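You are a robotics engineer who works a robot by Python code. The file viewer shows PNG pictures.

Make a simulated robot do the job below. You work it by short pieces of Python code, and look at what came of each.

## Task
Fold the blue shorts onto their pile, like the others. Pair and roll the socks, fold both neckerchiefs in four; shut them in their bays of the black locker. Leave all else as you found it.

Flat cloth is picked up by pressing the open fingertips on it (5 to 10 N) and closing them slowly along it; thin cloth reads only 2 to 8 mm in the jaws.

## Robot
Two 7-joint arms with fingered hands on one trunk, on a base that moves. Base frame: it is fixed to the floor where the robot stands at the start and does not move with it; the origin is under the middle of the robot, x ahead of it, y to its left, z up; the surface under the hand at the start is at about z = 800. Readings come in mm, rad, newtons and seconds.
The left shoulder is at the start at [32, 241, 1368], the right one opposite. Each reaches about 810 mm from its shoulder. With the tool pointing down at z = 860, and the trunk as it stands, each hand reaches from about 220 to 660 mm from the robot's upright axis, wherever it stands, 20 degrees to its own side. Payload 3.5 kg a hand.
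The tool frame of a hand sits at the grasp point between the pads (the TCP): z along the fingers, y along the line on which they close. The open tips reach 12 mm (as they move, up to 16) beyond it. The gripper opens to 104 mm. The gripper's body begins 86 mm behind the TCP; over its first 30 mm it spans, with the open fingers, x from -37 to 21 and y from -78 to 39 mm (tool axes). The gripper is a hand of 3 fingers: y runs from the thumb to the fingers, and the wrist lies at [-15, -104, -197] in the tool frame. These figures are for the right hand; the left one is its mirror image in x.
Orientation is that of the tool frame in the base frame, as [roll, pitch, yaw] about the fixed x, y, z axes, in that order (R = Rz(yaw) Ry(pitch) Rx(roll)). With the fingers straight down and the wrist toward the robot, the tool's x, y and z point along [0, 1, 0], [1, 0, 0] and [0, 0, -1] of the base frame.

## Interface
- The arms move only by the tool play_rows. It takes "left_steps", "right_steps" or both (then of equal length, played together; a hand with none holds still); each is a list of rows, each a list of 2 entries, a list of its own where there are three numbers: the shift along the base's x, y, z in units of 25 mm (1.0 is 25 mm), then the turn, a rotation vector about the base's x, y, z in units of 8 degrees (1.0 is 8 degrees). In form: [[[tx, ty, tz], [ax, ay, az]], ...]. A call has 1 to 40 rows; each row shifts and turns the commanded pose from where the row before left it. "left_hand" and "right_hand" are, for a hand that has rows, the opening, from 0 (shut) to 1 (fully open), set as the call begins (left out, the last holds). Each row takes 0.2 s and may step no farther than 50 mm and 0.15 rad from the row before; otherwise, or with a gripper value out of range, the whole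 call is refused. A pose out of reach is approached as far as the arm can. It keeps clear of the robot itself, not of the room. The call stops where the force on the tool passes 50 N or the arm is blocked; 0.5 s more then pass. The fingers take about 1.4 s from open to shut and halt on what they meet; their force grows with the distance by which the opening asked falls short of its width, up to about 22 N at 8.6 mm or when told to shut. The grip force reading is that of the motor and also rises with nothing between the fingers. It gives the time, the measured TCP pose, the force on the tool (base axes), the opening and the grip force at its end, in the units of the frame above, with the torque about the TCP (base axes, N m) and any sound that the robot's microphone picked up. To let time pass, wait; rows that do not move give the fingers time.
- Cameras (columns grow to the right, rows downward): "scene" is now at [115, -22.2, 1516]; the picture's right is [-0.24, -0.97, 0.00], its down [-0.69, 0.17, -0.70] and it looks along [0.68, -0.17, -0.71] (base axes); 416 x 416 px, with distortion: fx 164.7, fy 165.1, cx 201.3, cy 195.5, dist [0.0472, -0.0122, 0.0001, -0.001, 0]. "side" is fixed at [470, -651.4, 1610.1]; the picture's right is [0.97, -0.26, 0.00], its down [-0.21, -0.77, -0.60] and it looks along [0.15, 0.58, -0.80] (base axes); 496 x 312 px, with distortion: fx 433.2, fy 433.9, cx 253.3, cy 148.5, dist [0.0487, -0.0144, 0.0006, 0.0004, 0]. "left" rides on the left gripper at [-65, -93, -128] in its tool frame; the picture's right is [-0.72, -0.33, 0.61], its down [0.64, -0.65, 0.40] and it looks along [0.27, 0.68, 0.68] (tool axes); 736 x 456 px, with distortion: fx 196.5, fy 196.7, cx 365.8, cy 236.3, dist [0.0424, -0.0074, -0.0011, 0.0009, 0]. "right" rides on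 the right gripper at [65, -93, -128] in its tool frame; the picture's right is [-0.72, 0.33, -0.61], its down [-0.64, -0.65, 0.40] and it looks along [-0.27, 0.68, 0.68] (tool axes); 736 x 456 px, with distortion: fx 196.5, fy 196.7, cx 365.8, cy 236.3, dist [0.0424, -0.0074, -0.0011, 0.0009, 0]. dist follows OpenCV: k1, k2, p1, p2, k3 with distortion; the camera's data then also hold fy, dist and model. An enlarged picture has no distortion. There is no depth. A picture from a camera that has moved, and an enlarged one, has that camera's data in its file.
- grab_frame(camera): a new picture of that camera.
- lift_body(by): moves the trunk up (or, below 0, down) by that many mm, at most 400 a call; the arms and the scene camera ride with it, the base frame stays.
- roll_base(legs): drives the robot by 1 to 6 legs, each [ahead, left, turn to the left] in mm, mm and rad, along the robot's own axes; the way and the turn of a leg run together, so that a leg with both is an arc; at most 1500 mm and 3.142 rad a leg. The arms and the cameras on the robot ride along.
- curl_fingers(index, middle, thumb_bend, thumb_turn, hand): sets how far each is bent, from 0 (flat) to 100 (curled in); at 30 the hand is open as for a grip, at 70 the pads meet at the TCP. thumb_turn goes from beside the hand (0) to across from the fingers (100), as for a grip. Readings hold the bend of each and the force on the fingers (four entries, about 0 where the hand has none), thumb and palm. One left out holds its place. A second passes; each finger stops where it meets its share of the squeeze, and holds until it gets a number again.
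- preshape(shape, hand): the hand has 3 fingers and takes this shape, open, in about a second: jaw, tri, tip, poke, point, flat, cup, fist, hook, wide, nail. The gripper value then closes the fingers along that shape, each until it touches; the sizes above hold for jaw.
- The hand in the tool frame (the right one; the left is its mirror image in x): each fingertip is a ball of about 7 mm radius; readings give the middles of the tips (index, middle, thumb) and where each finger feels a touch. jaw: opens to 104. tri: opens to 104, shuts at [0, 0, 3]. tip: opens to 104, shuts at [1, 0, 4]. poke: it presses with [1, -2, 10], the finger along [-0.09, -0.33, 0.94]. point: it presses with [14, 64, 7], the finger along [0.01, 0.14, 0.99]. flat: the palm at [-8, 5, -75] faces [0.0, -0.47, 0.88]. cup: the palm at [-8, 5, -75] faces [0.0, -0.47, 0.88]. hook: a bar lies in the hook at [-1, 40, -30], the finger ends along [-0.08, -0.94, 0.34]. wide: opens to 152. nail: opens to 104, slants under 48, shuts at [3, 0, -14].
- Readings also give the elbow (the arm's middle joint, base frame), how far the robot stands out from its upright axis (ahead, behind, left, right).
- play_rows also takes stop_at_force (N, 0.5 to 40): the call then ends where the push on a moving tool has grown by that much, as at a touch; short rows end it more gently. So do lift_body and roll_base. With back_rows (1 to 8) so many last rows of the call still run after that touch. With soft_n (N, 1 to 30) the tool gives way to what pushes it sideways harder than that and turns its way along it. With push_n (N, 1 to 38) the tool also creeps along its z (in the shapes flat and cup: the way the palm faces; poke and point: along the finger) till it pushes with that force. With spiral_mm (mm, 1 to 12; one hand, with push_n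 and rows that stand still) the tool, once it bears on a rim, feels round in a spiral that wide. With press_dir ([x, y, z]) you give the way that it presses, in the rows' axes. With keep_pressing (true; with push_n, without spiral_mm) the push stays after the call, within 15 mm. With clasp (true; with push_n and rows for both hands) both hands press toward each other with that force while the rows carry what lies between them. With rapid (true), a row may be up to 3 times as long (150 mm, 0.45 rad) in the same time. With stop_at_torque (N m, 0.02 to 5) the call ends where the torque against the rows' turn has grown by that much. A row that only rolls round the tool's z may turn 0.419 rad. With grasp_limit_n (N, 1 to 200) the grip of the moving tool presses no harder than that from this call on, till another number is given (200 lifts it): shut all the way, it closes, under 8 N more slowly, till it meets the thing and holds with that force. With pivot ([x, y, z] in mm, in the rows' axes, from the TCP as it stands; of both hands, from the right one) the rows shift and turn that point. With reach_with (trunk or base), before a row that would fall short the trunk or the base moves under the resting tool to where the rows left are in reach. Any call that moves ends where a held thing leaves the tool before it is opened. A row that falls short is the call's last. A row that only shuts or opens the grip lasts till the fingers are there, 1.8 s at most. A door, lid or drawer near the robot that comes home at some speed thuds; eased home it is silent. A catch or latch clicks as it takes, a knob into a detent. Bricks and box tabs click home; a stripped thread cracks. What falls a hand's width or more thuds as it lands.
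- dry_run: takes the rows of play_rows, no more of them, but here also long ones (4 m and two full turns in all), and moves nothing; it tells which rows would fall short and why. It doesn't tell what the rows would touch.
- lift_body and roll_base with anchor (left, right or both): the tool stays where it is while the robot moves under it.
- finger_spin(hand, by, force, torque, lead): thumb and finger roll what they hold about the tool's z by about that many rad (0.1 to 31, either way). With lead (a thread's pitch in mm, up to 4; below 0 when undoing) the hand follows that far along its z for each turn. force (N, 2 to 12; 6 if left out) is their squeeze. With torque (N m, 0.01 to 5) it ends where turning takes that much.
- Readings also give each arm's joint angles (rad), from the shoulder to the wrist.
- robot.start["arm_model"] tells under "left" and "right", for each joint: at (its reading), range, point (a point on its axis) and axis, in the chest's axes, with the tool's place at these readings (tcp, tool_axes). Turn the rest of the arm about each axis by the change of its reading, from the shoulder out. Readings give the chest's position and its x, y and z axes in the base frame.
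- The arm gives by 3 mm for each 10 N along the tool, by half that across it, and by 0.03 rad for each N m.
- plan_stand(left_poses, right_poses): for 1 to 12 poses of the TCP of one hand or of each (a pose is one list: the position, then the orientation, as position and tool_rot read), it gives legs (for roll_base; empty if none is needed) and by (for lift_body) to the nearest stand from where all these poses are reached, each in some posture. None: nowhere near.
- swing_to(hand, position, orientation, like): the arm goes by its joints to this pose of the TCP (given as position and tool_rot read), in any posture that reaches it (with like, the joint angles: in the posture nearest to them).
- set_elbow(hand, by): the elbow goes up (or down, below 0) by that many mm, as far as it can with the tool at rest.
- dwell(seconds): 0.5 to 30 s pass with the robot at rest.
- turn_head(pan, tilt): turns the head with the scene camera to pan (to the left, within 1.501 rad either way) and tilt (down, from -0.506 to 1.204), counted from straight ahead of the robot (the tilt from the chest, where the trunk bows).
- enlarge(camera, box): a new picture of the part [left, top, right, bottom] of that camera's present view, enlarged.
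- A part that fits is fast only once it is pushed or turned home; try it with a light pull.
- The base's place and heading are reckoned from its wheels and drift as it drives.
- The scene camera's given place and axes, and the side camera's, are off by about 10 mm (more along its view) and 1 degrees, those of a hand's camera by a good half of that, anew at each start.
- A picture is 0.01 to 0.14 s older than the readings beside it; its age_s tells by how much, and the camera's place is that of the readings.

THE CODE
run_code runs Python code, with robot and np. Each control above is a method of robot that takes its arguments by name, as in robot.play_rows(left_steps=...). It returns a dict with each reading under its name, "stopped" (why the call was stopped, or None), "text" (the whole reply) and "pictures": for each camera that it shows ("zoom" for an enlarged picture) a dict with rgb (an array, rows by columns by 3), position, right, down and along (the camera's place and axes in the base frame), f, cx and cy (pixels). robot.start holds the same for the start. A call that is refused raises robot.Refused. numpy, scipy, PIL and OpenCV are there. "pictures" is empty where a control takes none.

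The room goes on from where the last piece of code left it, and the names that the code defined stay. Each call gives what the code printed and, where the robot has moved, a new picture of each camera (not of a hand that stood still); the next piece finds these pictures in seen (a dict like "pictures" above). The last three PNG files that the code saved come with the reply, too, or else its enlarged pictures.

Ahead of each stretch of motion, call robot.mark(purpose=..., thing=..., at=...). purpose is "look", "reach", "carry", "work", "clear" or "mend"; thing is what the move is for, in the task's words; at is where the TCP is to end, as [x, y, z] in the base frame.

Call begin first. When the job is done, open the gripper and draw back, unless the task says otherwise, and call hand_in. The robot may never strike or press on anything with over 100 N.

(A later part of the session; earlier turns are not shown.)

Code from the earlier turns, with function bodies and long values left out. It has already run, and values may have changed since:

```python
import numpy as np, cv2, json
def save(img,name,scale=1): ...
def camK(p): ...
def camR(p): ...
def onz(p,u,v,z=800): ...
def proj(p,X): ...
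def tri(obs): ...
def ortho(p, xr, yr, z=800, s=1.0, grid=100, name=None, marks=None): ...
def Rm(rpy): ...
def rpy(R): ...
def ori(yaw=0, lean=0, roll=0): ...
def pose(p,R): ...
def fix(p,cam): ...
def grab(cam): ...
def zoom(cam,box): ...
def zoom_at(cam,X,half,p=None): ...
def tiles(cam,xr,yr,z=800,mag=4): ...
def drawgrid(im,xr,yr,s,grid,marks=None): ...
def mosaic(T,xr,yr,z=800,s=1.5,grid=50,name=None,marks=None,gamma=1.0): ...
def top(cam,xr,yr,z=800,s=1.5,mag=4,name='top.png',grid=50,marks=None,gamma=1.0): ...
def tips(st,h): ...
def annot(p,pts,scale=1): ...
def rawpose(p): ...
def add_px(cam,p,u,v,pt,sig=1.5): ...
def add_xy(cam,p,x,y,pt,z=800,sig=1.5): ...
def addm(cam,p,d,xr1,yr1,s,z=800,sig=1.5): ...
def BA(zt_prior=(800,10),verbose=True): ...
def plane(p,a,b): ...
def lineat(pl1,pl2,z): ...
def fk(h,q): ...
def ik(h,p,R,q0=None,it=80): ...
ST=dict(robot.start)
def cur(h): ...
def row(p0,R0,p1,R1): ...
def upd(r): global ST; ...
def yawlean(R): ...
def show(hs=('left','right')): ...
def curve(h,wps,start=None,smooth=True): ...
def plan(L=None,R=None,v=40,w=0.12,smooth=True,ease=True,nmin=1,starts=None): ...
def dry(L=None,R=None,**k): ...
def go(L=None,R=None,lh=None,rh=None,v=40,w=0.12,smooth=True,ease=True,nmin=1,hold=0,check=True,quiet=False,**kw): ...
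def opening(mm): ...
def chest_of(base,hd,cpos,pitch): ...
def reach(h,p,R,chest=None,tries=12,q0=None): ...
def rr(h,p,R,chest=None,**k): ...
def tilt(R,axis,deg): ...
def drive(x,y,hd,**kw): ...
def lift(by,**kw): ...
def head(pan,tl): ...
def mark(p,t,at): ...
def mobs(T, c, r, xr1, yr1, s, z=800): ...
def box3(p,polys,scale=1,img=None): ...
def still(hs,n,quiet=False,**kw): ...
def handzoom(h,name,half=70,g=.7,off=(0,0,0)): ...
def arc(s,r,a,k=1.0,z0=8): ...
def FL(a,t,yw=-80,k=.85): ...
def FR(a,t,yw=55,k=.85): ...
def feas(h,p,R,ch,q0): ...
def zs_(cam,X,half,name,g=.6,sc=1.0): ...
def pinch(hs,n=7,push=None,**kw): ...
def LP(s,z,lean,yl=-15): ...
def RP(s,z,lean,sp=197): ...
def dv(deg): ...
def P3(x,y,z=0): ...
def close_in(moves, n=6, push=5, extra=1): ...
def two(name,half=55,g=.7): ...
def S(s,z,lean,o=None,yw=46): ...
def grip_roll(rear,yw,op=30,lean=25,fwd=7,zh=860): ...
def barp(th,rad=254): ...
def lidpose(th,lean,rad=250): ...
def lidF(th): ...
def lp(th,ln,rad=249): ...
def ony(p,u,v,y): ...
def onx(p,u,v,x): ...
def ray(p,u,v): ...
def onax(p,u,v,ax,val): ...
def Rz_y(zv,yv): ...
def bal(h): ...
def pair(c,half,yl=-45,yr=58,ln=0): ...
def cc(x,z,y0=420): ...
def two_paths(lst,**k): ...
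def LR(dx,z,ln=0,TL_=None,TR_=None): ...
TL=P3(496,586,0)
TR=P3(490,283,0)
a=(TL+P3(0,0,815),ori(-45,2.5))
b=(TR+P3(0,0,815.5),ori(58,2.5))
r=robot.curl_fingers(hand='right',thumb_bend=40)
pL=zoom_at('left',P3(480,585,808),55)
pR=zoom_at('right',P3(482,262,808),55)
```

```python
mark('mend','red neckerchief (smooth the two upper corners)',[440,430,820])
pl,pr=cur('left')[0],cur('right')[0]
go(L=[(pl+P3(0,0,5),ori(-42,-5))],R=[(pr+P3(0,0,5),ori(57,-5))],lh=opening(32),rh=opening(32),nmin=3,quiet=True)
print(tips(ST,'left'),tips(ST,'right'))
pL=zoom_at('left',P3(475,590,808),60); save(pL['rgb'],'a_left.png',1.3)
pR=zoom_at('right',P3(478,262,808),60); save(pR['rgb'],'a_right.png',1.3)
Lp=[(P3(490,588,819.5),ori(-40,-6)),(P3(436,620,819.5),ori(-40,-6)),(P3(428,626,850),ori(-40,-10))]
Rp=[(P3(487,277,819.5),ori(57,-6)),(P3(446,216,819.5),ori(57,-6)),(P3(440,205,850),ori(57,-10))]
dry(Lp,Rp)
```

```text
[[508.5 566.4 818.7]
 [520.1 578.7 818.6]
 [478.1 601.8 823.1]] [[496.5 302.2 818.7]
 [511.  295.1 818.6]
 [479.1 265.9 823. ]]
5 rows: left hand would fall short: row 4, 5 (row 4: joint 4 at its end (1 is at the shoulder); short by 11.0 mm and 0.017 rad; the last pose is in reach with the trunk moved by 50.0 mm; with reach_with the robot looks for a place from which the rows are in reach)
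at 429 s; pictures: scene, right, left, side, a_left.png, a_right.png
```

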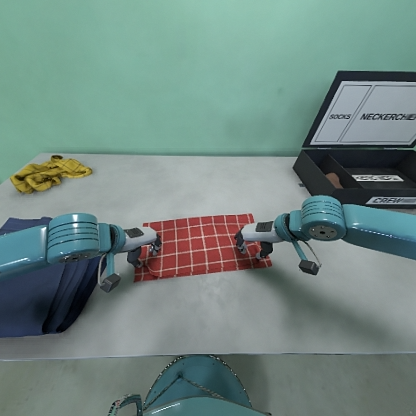

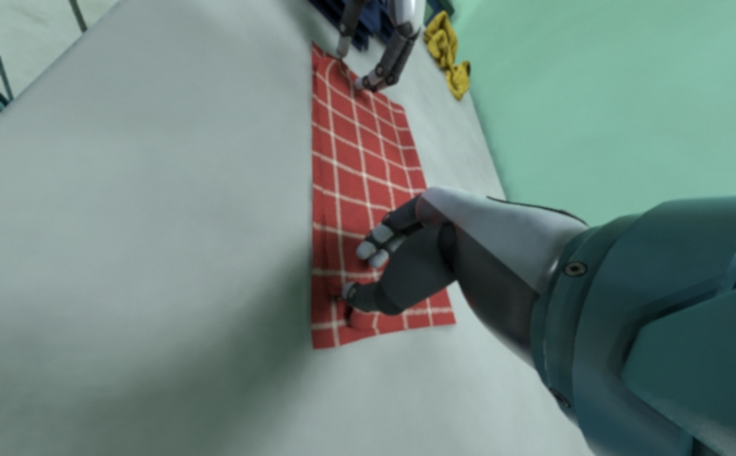

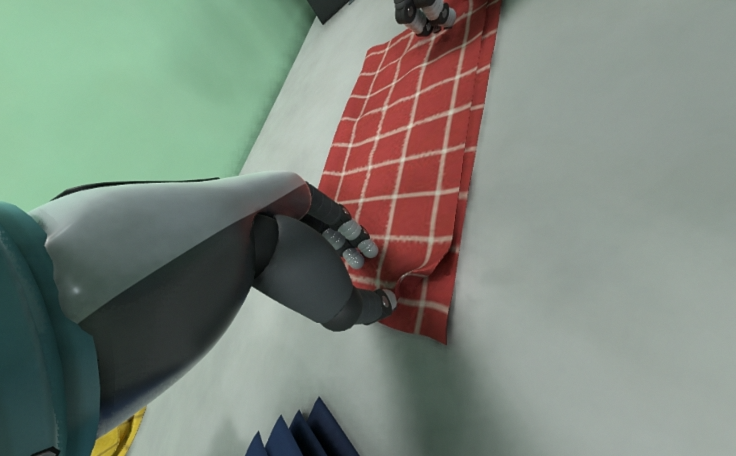

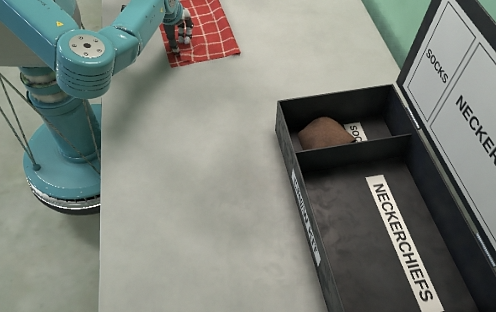

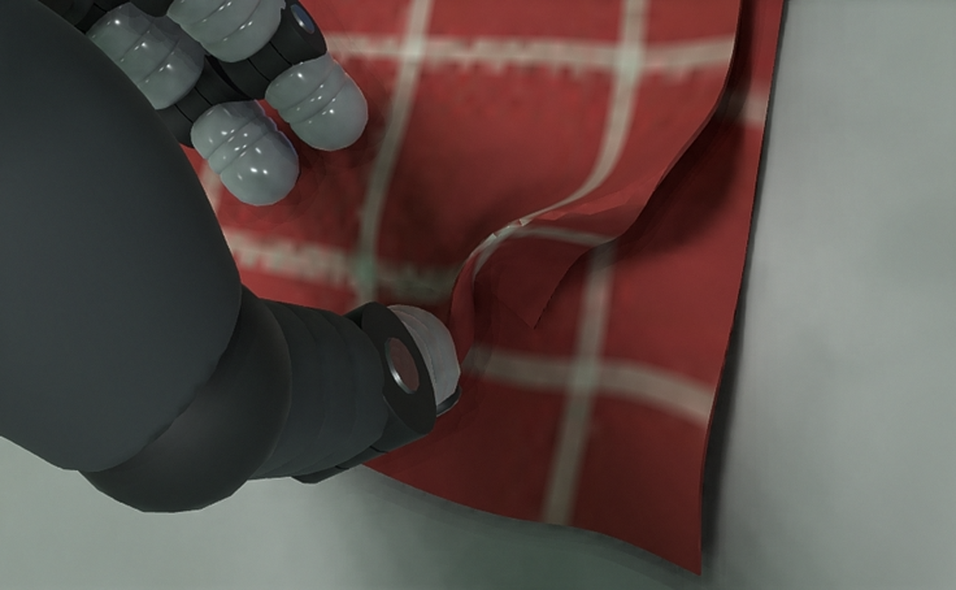

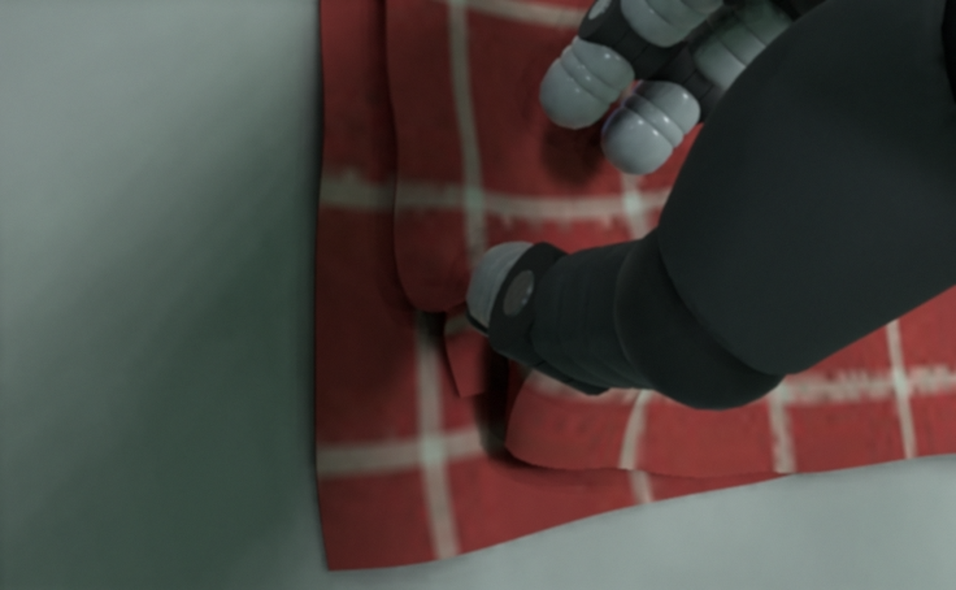

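```python
lift(60)
show(['left','right'])
pL=zoom_at('left',P3(468,590,806),40); save(pL['rgb'],'a_left.png',1.3)
pR=zoom_at('right',P3(472,255,806),40); save(pR['rgb'],'a_right.png',1.3)
top('scene',(400,560),(190,660),z=805,s=2.2,mag=5,name='top.png',grid=50,gamma=0.8)
```

```text
chest [127.1, 459.1, 1207.3] [[0.9897, -0.066, -0.1268], [0.0665, 0.9978, 0.0], [0.1265, -0.0084, 0.9919]] [-301.0, 453.0] out [470.0, 240.0, 526.0, 534.0]
t 430.7 stopped: None base [82.6, 461.0, -0.071] chest [127.1, 459.1, 1207.3]
left [495.2 585.6 883.7] yaw -42 z [-0.06, 0.06, -1.0] F [0.3, 0.3, 0.5] w 30.9 gf 0.0 ff [0.0, 0.1, 0.1, 0.0, 0.0, 0.1] q [0.759, 0.857, -0.929, 2.238, 0.787, -1.293, 0.463]
right [490.9 283.1 885.5] yaw 57 z [-0.05, -0.07, -1.0] F [-0.1, -0.4, 0.3] w 30.7 gf 0.1 ff [0.0, 0.1, 0.0, 0.0, 0.0, 0.1] q [0.984, 0.908, -1.112, 2.065, 1.162, -1.091, -0.03]
at 431 s; pictures: scene, right, left, side, a_left.png, a_right.png, top.png
```

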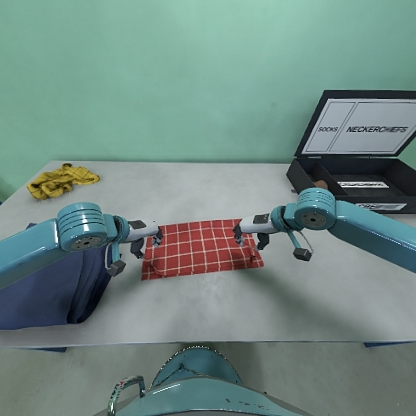

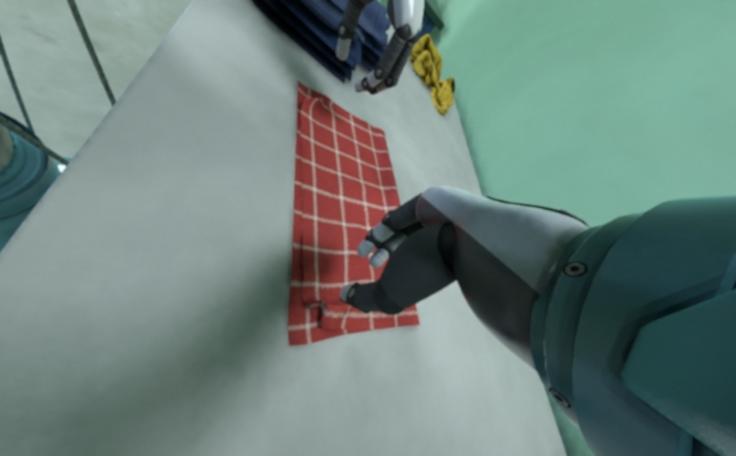

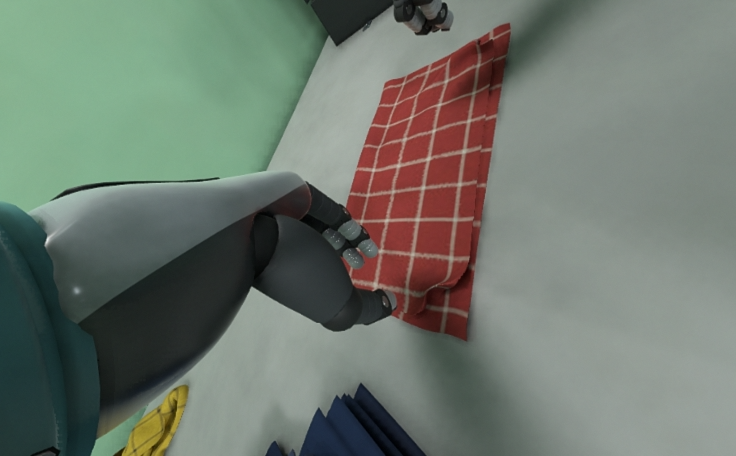

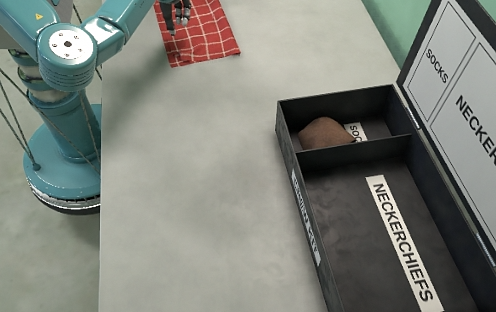

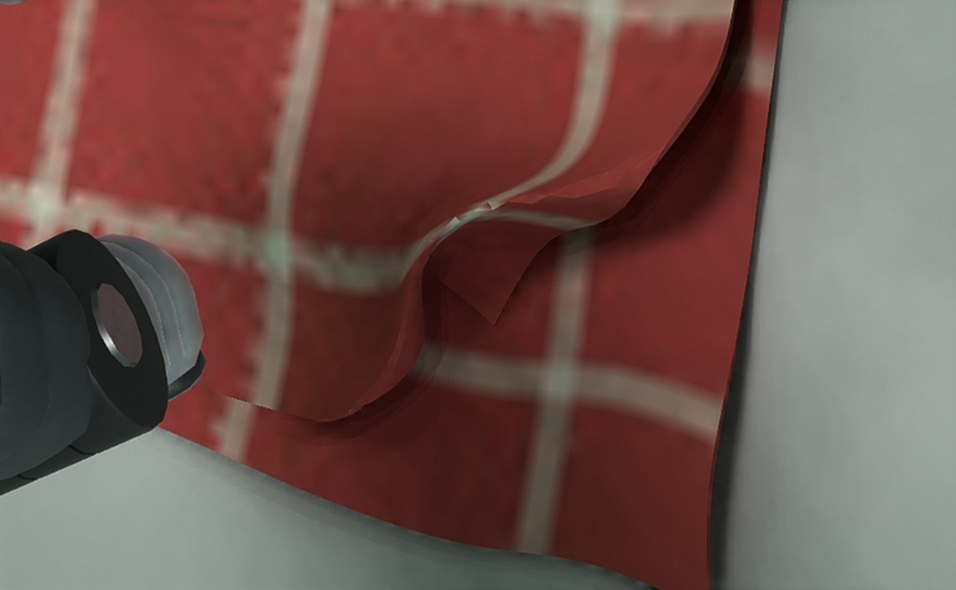

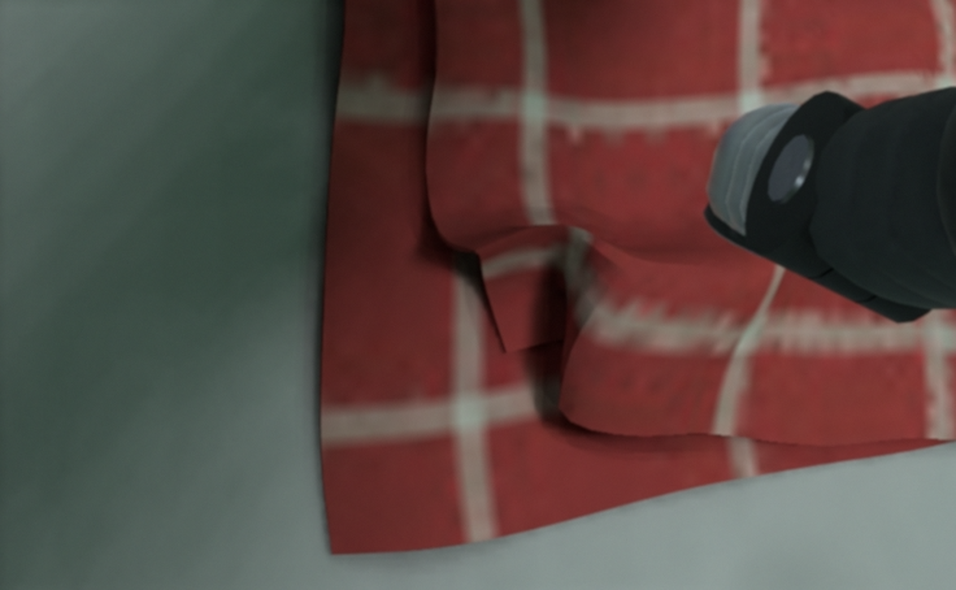

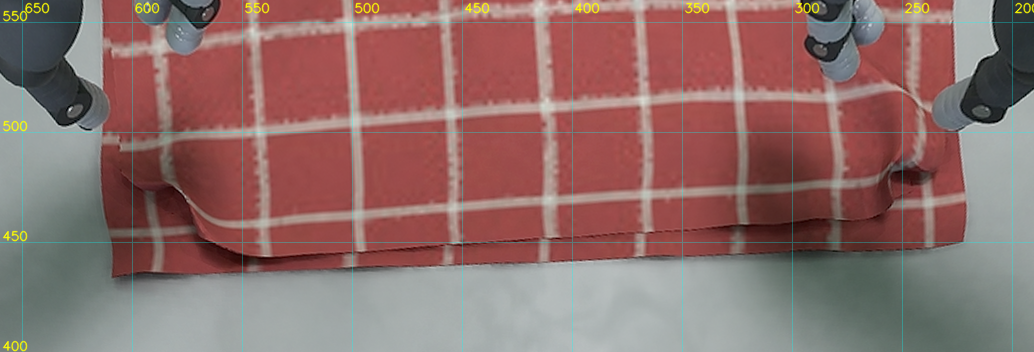

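```python
l=1.3
tL=onz(pL,497/l,325/l,805.5); cL=onz(pL,492/l,278/l,806); tR=onz(pR,505/l,351/l,805.5); cR=onz(pR,518/l,312/l,806)
bR=onz(pR,331/l,553/l,803); pl_=grab('left'); bL=onz(pl_,467,340,803)
print(tL,cL,bL,tR,cR,bR)
def fingerR(h,yaw,lean,roll):
    R=ori(yaw,lean); sg=1 if h=='right' else -1
    for s_ in (1,-1):
        Q=tilt(R,R[:,1],s_*roll)
        if (Q@np.array([6*sg,30,4]))[2]<(Q@np.array([-11*sg,30,4]))[2]: return Q
RLf=fingerR('left',-42,-3,15); RRf=fingerR('right',57,-3,15)
iL=np.array([-6.6,31.5,4.0]); iR=np.array([6.6,31.5,4.0])
def fpose(h,X): 
    return (np.array(X)-(RLf@iL if h=='left' else RRf@iR), RLf if h=='left' else RRf)
cL2=cL.copy(); cL2[2]=0; cR2=cR.copy(); cR2[2]=0
dL=bL-tL; dL[2]=0; dR=bR-tR; dR[2]=0; print(dL,dR)
La=[fpose('left',cL2+P3(0,0,832))]; Ra=[fpose('right',cR2+P3(0,0,832))]
dry(La+[fpose('left',cL2+P3(0,0,811)),fpose('left',cL2+dL+P3(0,0,811))],Ra+[fpose('right',cR2+P3(0,0,811)),fpose('right',cR2+dR+P3(0,0,811))])
```

```text
[465.6 593.1 805.5] [467.4 587.4 806. ] [436.1 616.4 803. ] [477.  247.6 805.5] [478.6 252.8 806. ] [455.  224.2 803. ]
[-29.5  23.3   0. ] [-22.  -23.4   0. ]
6 rows: every row is in reach
at 431 s; pictures: scene, side
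```

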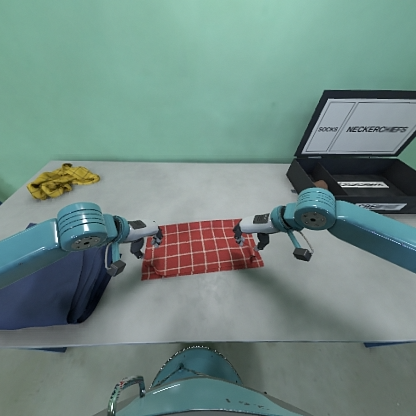

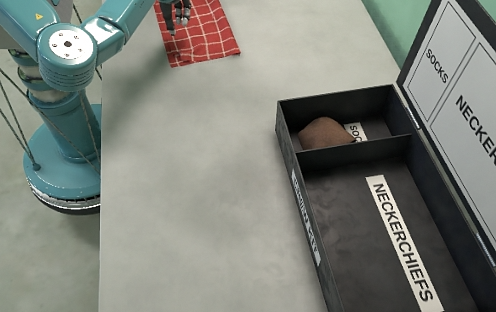

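```python
mark('mend','red neckerchief (draw the two upper corners out)',[455,420,815])
go(L=[fpose('left',cL2+P3(-3,3,827))],R=[fpose('right',cR2+P3(-3,-3,827))],lh=opening(50),rh=opening(50),v=18,w=.1)
print(tips(ST,'left'),tips(ST,'right'))
pL=zoom_at('left',P3(468,590,810),45); save(pL['rgb'],'a_left.png',1.3)
pR=zoom_at('right',P3(476,252,810),45); save(pR['rgb'],'a_right.png',1.3)
print(np.array(proj(pL,[tL,cL]))*1.3,np.array(proj(pR,[tR,cR]))*1.3)
```

```text
t 432.5 stopped: None base [82.6, 461.0, -0.071] chest [125.7, 459.5, 1208.5]
left [445.2 614.  834.6] yaw -42 z [0.14, 0.22, -0.97] F [0.4, 1.2, -0.4] w 48.8 gf 0.1 ff [0.1, 0.0, 0.0, 0.0, 0.0, 0.1] q [0.524, 0.929, -1.077, 2.419, 0.237, -1.306, 0.557]
right [463.4 221.9 833.8] yaw 57 z [0.19, -0.19, -0.96] F [-0.2, -0.2, 0.1] w 48.2 gf 0.0 ff [0.1, 0.0, 0.0, 0.1, 0.0, 0.0] q [0.738, 1.138, -1.148, 2.227, 0.714, -0.836, 0.016]
["left joints allow a turn about the tool's z of: [4.538, -1.745]", "right joints allow a turn about the tool's z of: [2.443, -4.014]"]
[[465.9 589.1 828. ]
 [477.1 601.7 832.7]
 [420.6 636.3 832.6]] [[476.3 250.8 826.3]
 [490.4 242.7 831.2]
 [446.2 193.4 833.2]]
[[509.1 321.9]
 [505.  283.2]] [[461.1 326.8]
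 [471.2 298.1]]
at 433 s; pictures: scene, right, left, side, a_left.png, a_right.png
```

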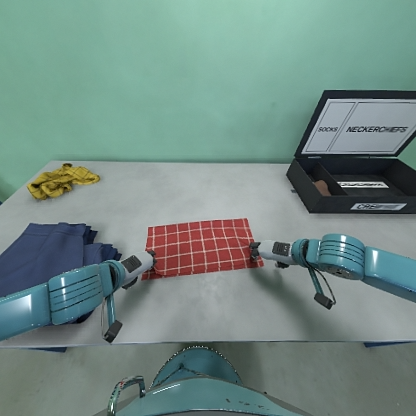

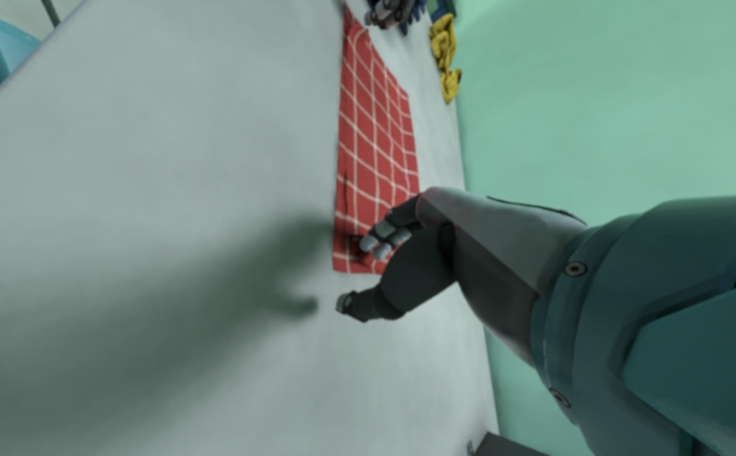

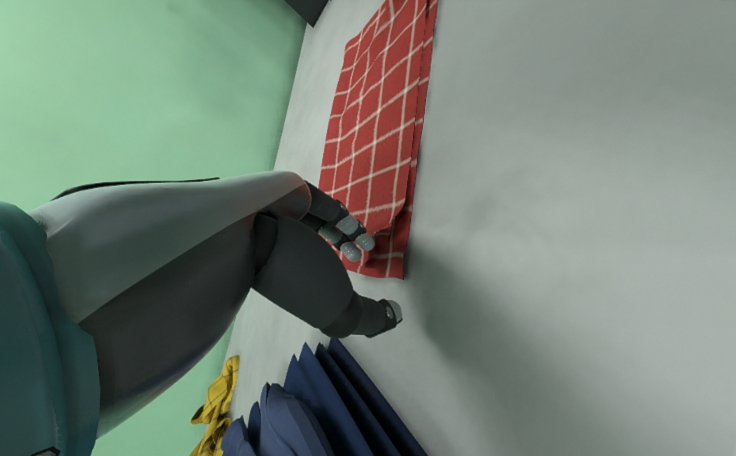

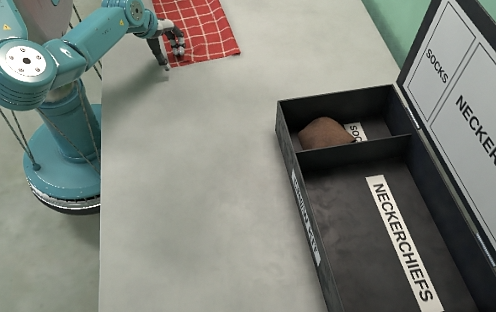

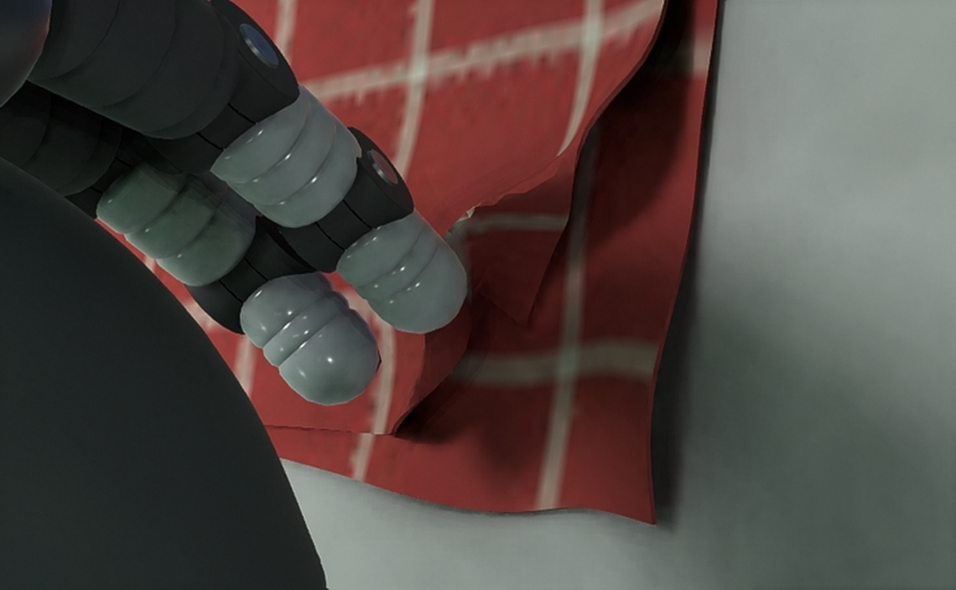

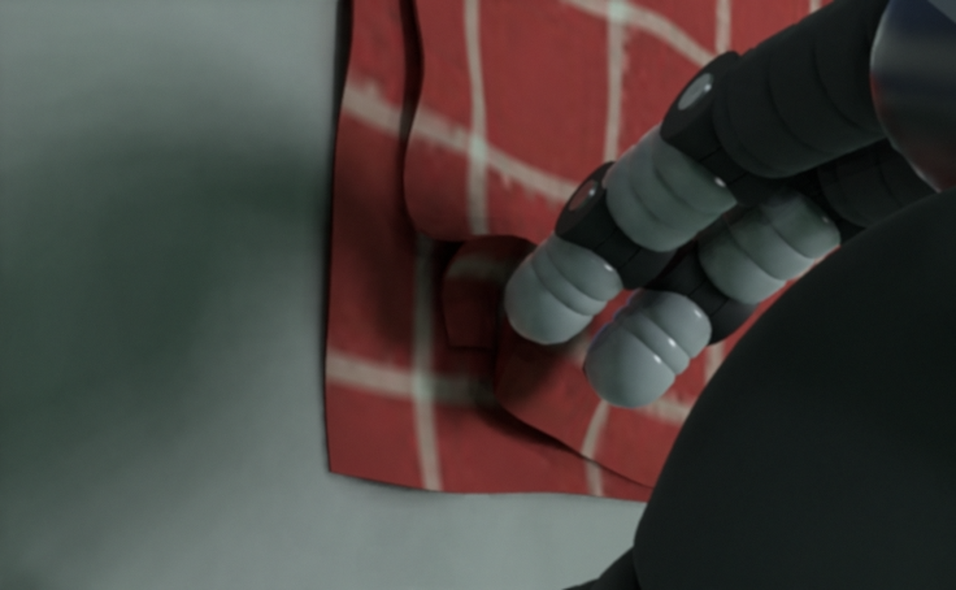

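```python
l=1.3
tL=onz(pL,527/l,322/l,805.5); cL=onz(pL,520/l,283/l,806); tR=onz(pR,449/l,346/l,805.5); cR=onz(pR,464/l,315/l,806)
bL=onz(pL,655/l,523/l,803); bR=onz(pR,330/l,472/l,803); print(tL,cL,bL,tR,cR,bR)
cL2=cL*[1,1,0]; cR2=cR*[1,1,0]; dL=(bL-tL)*[1,1,0]; dR=(bR-tR)*[1,1,0]
go(L=[fpose('left',cL2+P3(-1,1,818)),fpose('left',cL2+P3(0,0,812))],R=[fpose('right',cR2+P3(-1,-1,818)),fpose('right',cR2+P3(0,0,812))],v=6,quiet=True)
still(['left','right'],4,push_n=3,press_dir=[0,0,-1])
print(tips(ST,'left'),tips(ST,'right'))
pL=zoom_at('left',P3(460,595,808),45); save(pL['rgb'],'a_left.png',1.3)
pR=zoom_at('right',P3(470,245,808),45); save(pR['rgb'],'a_right.png',1.3)
```

```text
[461.9 592.9 805.5] [464.2 587.2 806. ] [435.2 617.2 803. ] [474.4 243.8 805.5] [477.  249.6 806. ] [453.5 221.  803. ]
t 435.1 stopped: None base [82.6, 461.0, -0.071] chest [125.4, 459.5, 1208.6]
left [444.9 612.6 815. ] yaw -42 z [0.14, 0.23, -0.96] F [-0.2, 0.8, 2.5] w 48.8 gf 0.1 ff [2.0, 0.0, 0.0, 0.1, 0.0, 0.1] q [0.492, 0.909, -1.098, 2.372, 0.183, -1.271, 0.557]
right [464.8 219.1 815.1] yaw 57 z [0.19, -0.18, -0.96] F [0.0, -0.1, 3.1] w 49.6 gf 0.0 ff [1.8, 0.1, 0.0, 0.0, 0.0, 0.1] q [0.709, 1.117, -1.161, 2.175, 0.684, -0.791, 0.003]
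["left joints allow a turn about the tool's z of: [4.538, -1.745]", "right joints allow a turn about the tool's z of: [2.618, -4.014]"]
[[465.6 589.1 807.9]
 [476.8 600.3 813.1]
 [420.2 634.9 813.1]] [[477.6 247.5 808.3]
 [491.8 240.  812.6]
 [447.6 190.6 814.3]]
at 435 s; pictures: scene, right, left, side, a_left.png, a_right.png
```

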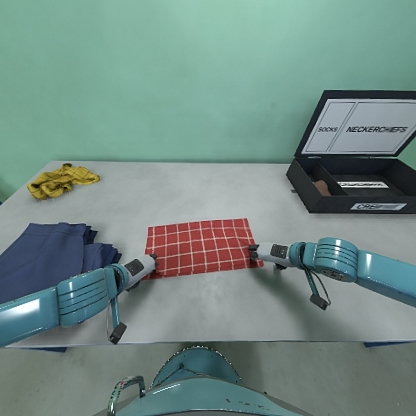

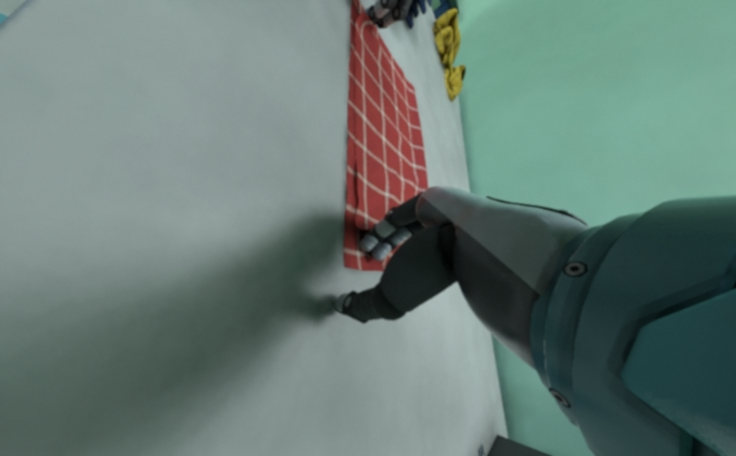

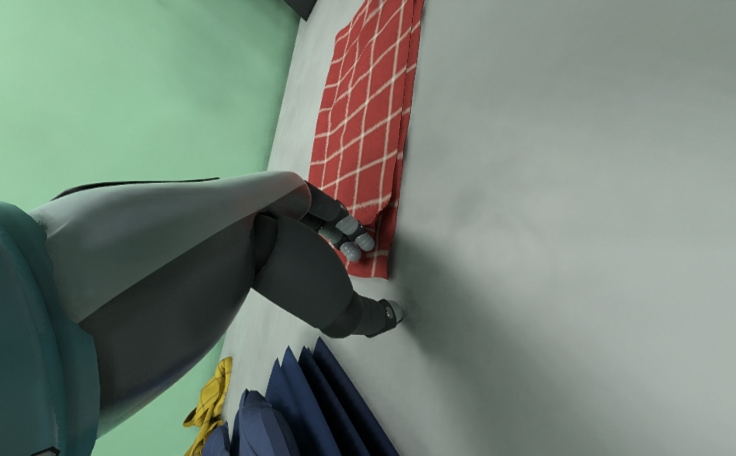

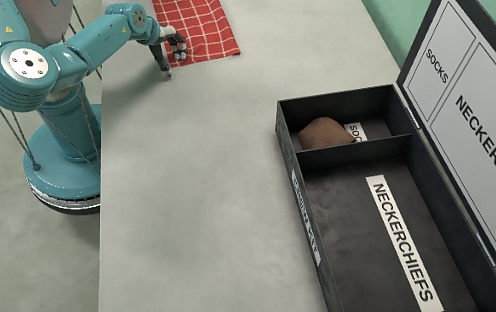

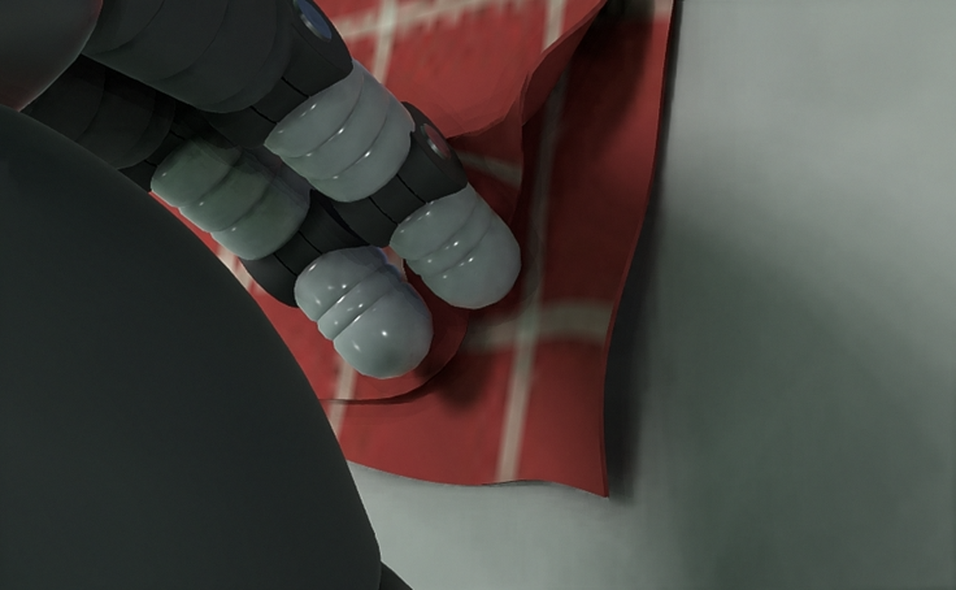

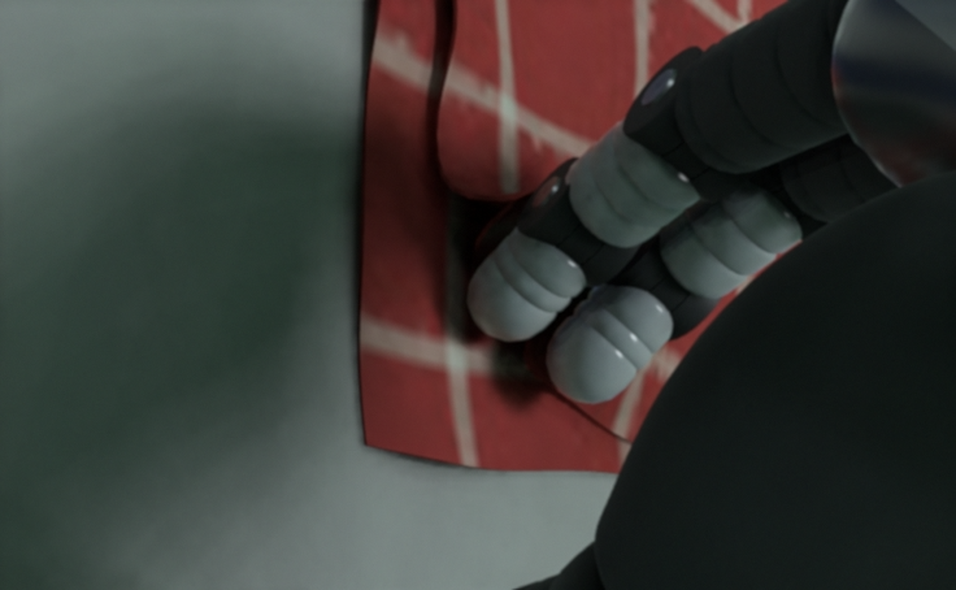

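```python
pl,Rl=cur('left'); pr,Rr_=cur('right')
go(L=[(pl+dL*0.85,Rl)],R=[(pr+dR*0.9,Rr_)],v=6,push_n=3,press_dir=[0,0,-1])
pL=zoom_at('left',P3(455,600,808),50); save(pL['rgb'],'a_left.png',1.3)
pR=zoom_at('right',P3(465,240,808),50); save(pR['rgb'],'a_right.png',1.3)
top('scene',(400,660),(190,660),z=805,s=2.1,mag=4,name='top.png',grid=50,gamma=0.8)
```

```text
t 437.0 stopped: None base [82.6, 461.0, -0.071] chest [125.4, 459.6, 1208.6]
left [420.5 632.3 816.1] yaw -42 z [0.14, 0.22, -0.96] F [0.8, -0.8, 1.5] w 49.6 gf 0.0 ff [2.2, 0.0, 0.0, 0.0, 0.1, 0.0] q [0.419, 1.012, -1.096, 2.443, 0.133, -1.222, 0.599]
right [446.9 199.5 815.4] yaw 57 z [0.2, -0.18, -0.96] F [0.1, 1.6, 4.4] w 50.3 gf 0.1 ff [0.4, 0.1, 0.0, 0.0, 0.1, 0.0] q [0.663, 1.218, -1.159, 2.217, 0.681, -0.714, 0.003]
["left joints allow a turn about the tool's z of: [4.712, -1.92]", "right joints allow a turn about the tool's z of: [2.618, -4.014]"]
at 437 s; pictures: scene, right, left, side, a_left.png, a_right.png, top.png
```

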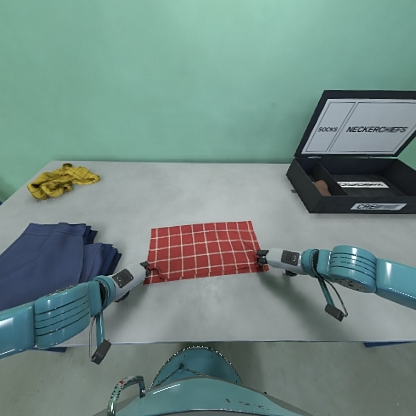

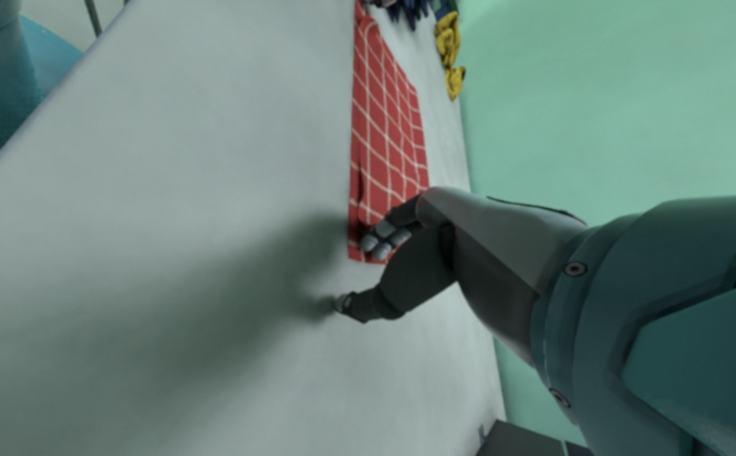

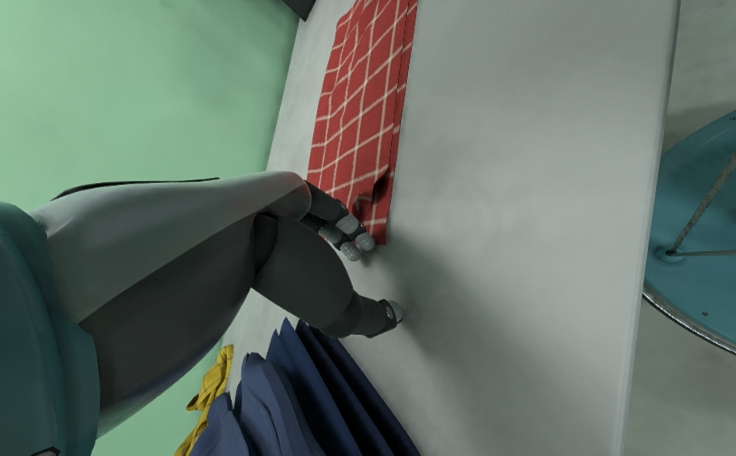

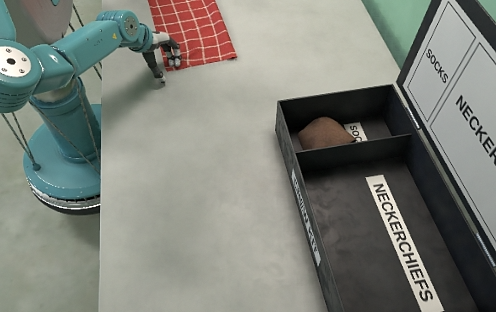

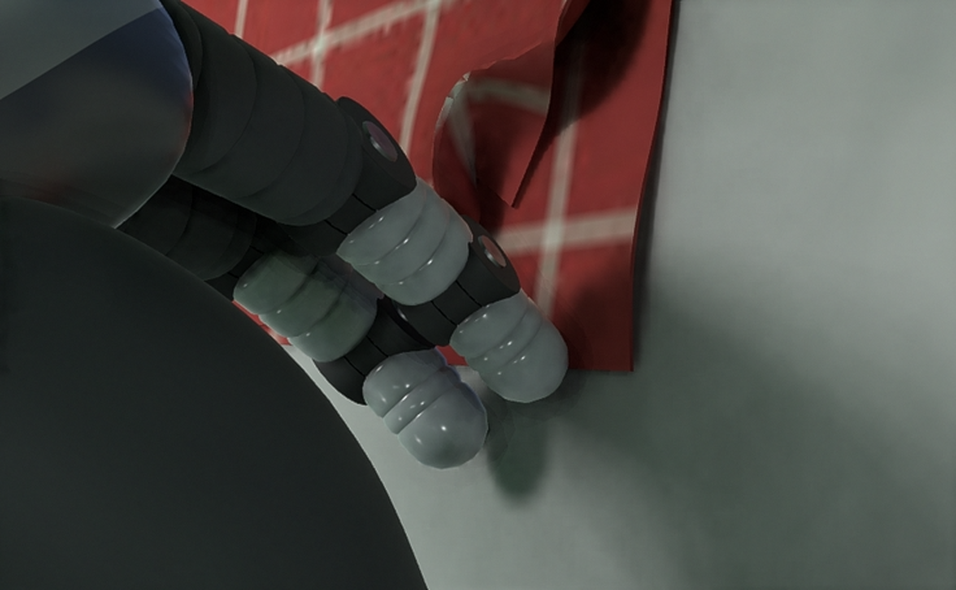

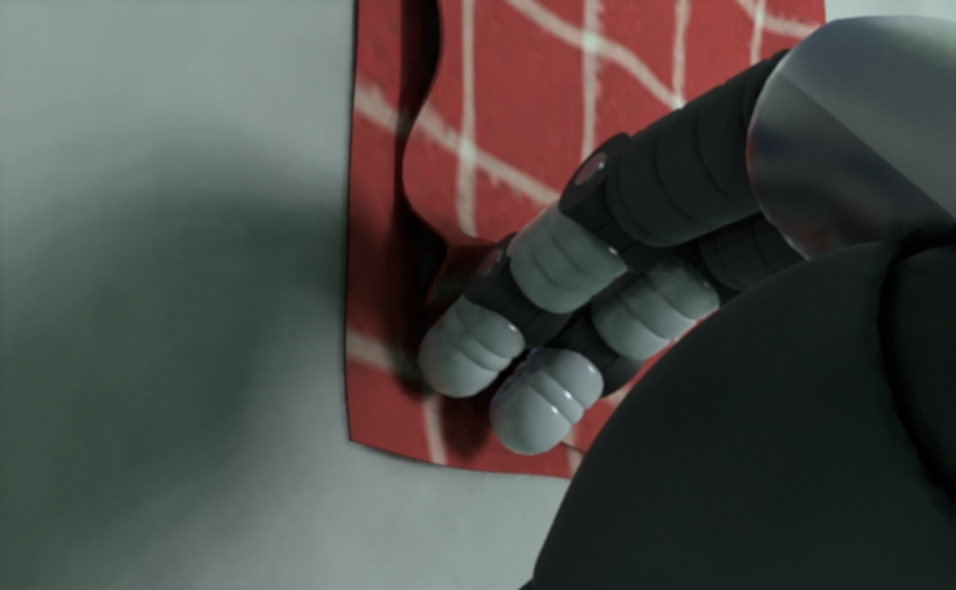

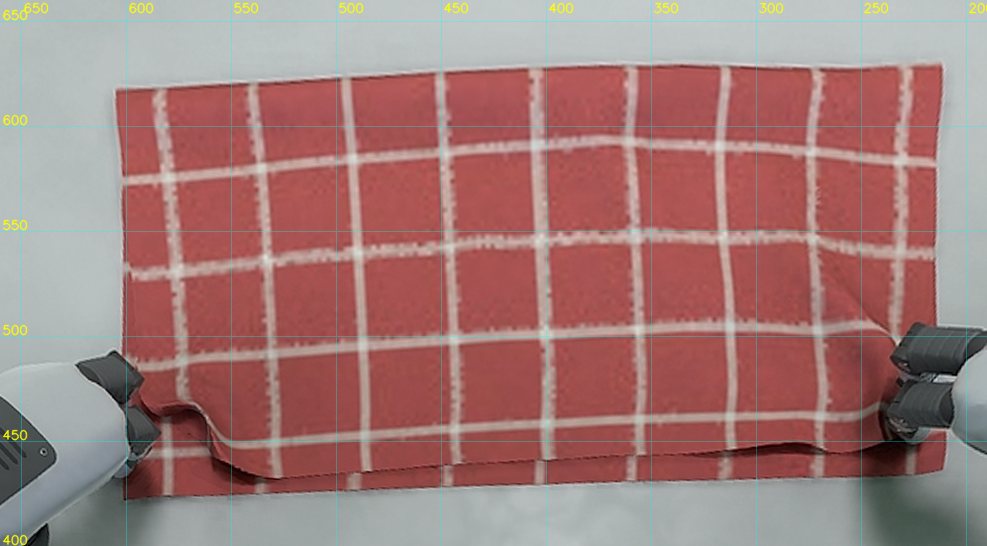

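```python
mark('mend','red neckerchief (pin it, draw the right corner out)',[532,325,813])
pl,Rl=cur('left')
go(L=[(pl+P3(4,-4,28),Rl),(P3(490,470,865),ori(-55,0)),(P3(532,328,840),ori(-60,0)),(P3(532,325,817),ori(-60,0.5))],lh=opening(34),v=32,w=.12,quiet=True)
still(['left'],4,push_n=6,keep_pressing=True)
pr,Rr_=cur('right')
go(R=[(pr+P3(-15,-15,0),Rr_)],v=5,push_n=4,press_dir=[0,0,-1])
pR=zoom_at('right',P3(455,232,808),50); save(pR['rgb'],'a_right.png',1.3)
pL=zoom_at('left',P3(460,235,808),50); save(pL['rgb'],'a_left.png',1.3)
zs_('scene',P3(455,580,808),22,'a_scene.png',0.8,2)
```

```text
t 441.5 stopped: None base [82.6, 461.0, -0.071] chest [125.4, 459.3, 1206.7]
left [533.7 325.8 813. ] yaw -60 z [0.0, -0.0, -1.0] F [-1.0, 0.7, 6.1] w 33.2 gf 0.1 ff [0.0, 0.1, 0.0, 0.1, 0.0, 0.0] q [0.895, 0.072, -1.173, 1.447, 0.616, -1.061, 0.185]
["left joints allow a turn about the tool's z of: [1.222, -1.047]"]
t 443.2 stopped: None base [82.6, 461.0, -0.071] chest [125.5, 459.4, 1206.7]
right [430.7 185.6 815.9] yaw 57 z [0.2, -0.18, -0.96] F [0.9, 1.9, 4.4] w 50.3 gf 0.1 ff [2.3, 0.1, 0.0, 0.0, 0.1, 0.1] q [0.627, 1.293, -1.161, 2.246, 0.667, -0.654, 0.012]
["right joints allow a turn about the tool's z of: [2.618, -4.014]"]
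at 443 s; pictures: scene, right, left, side, a_right.png, a_left.png, a_scene.png
```

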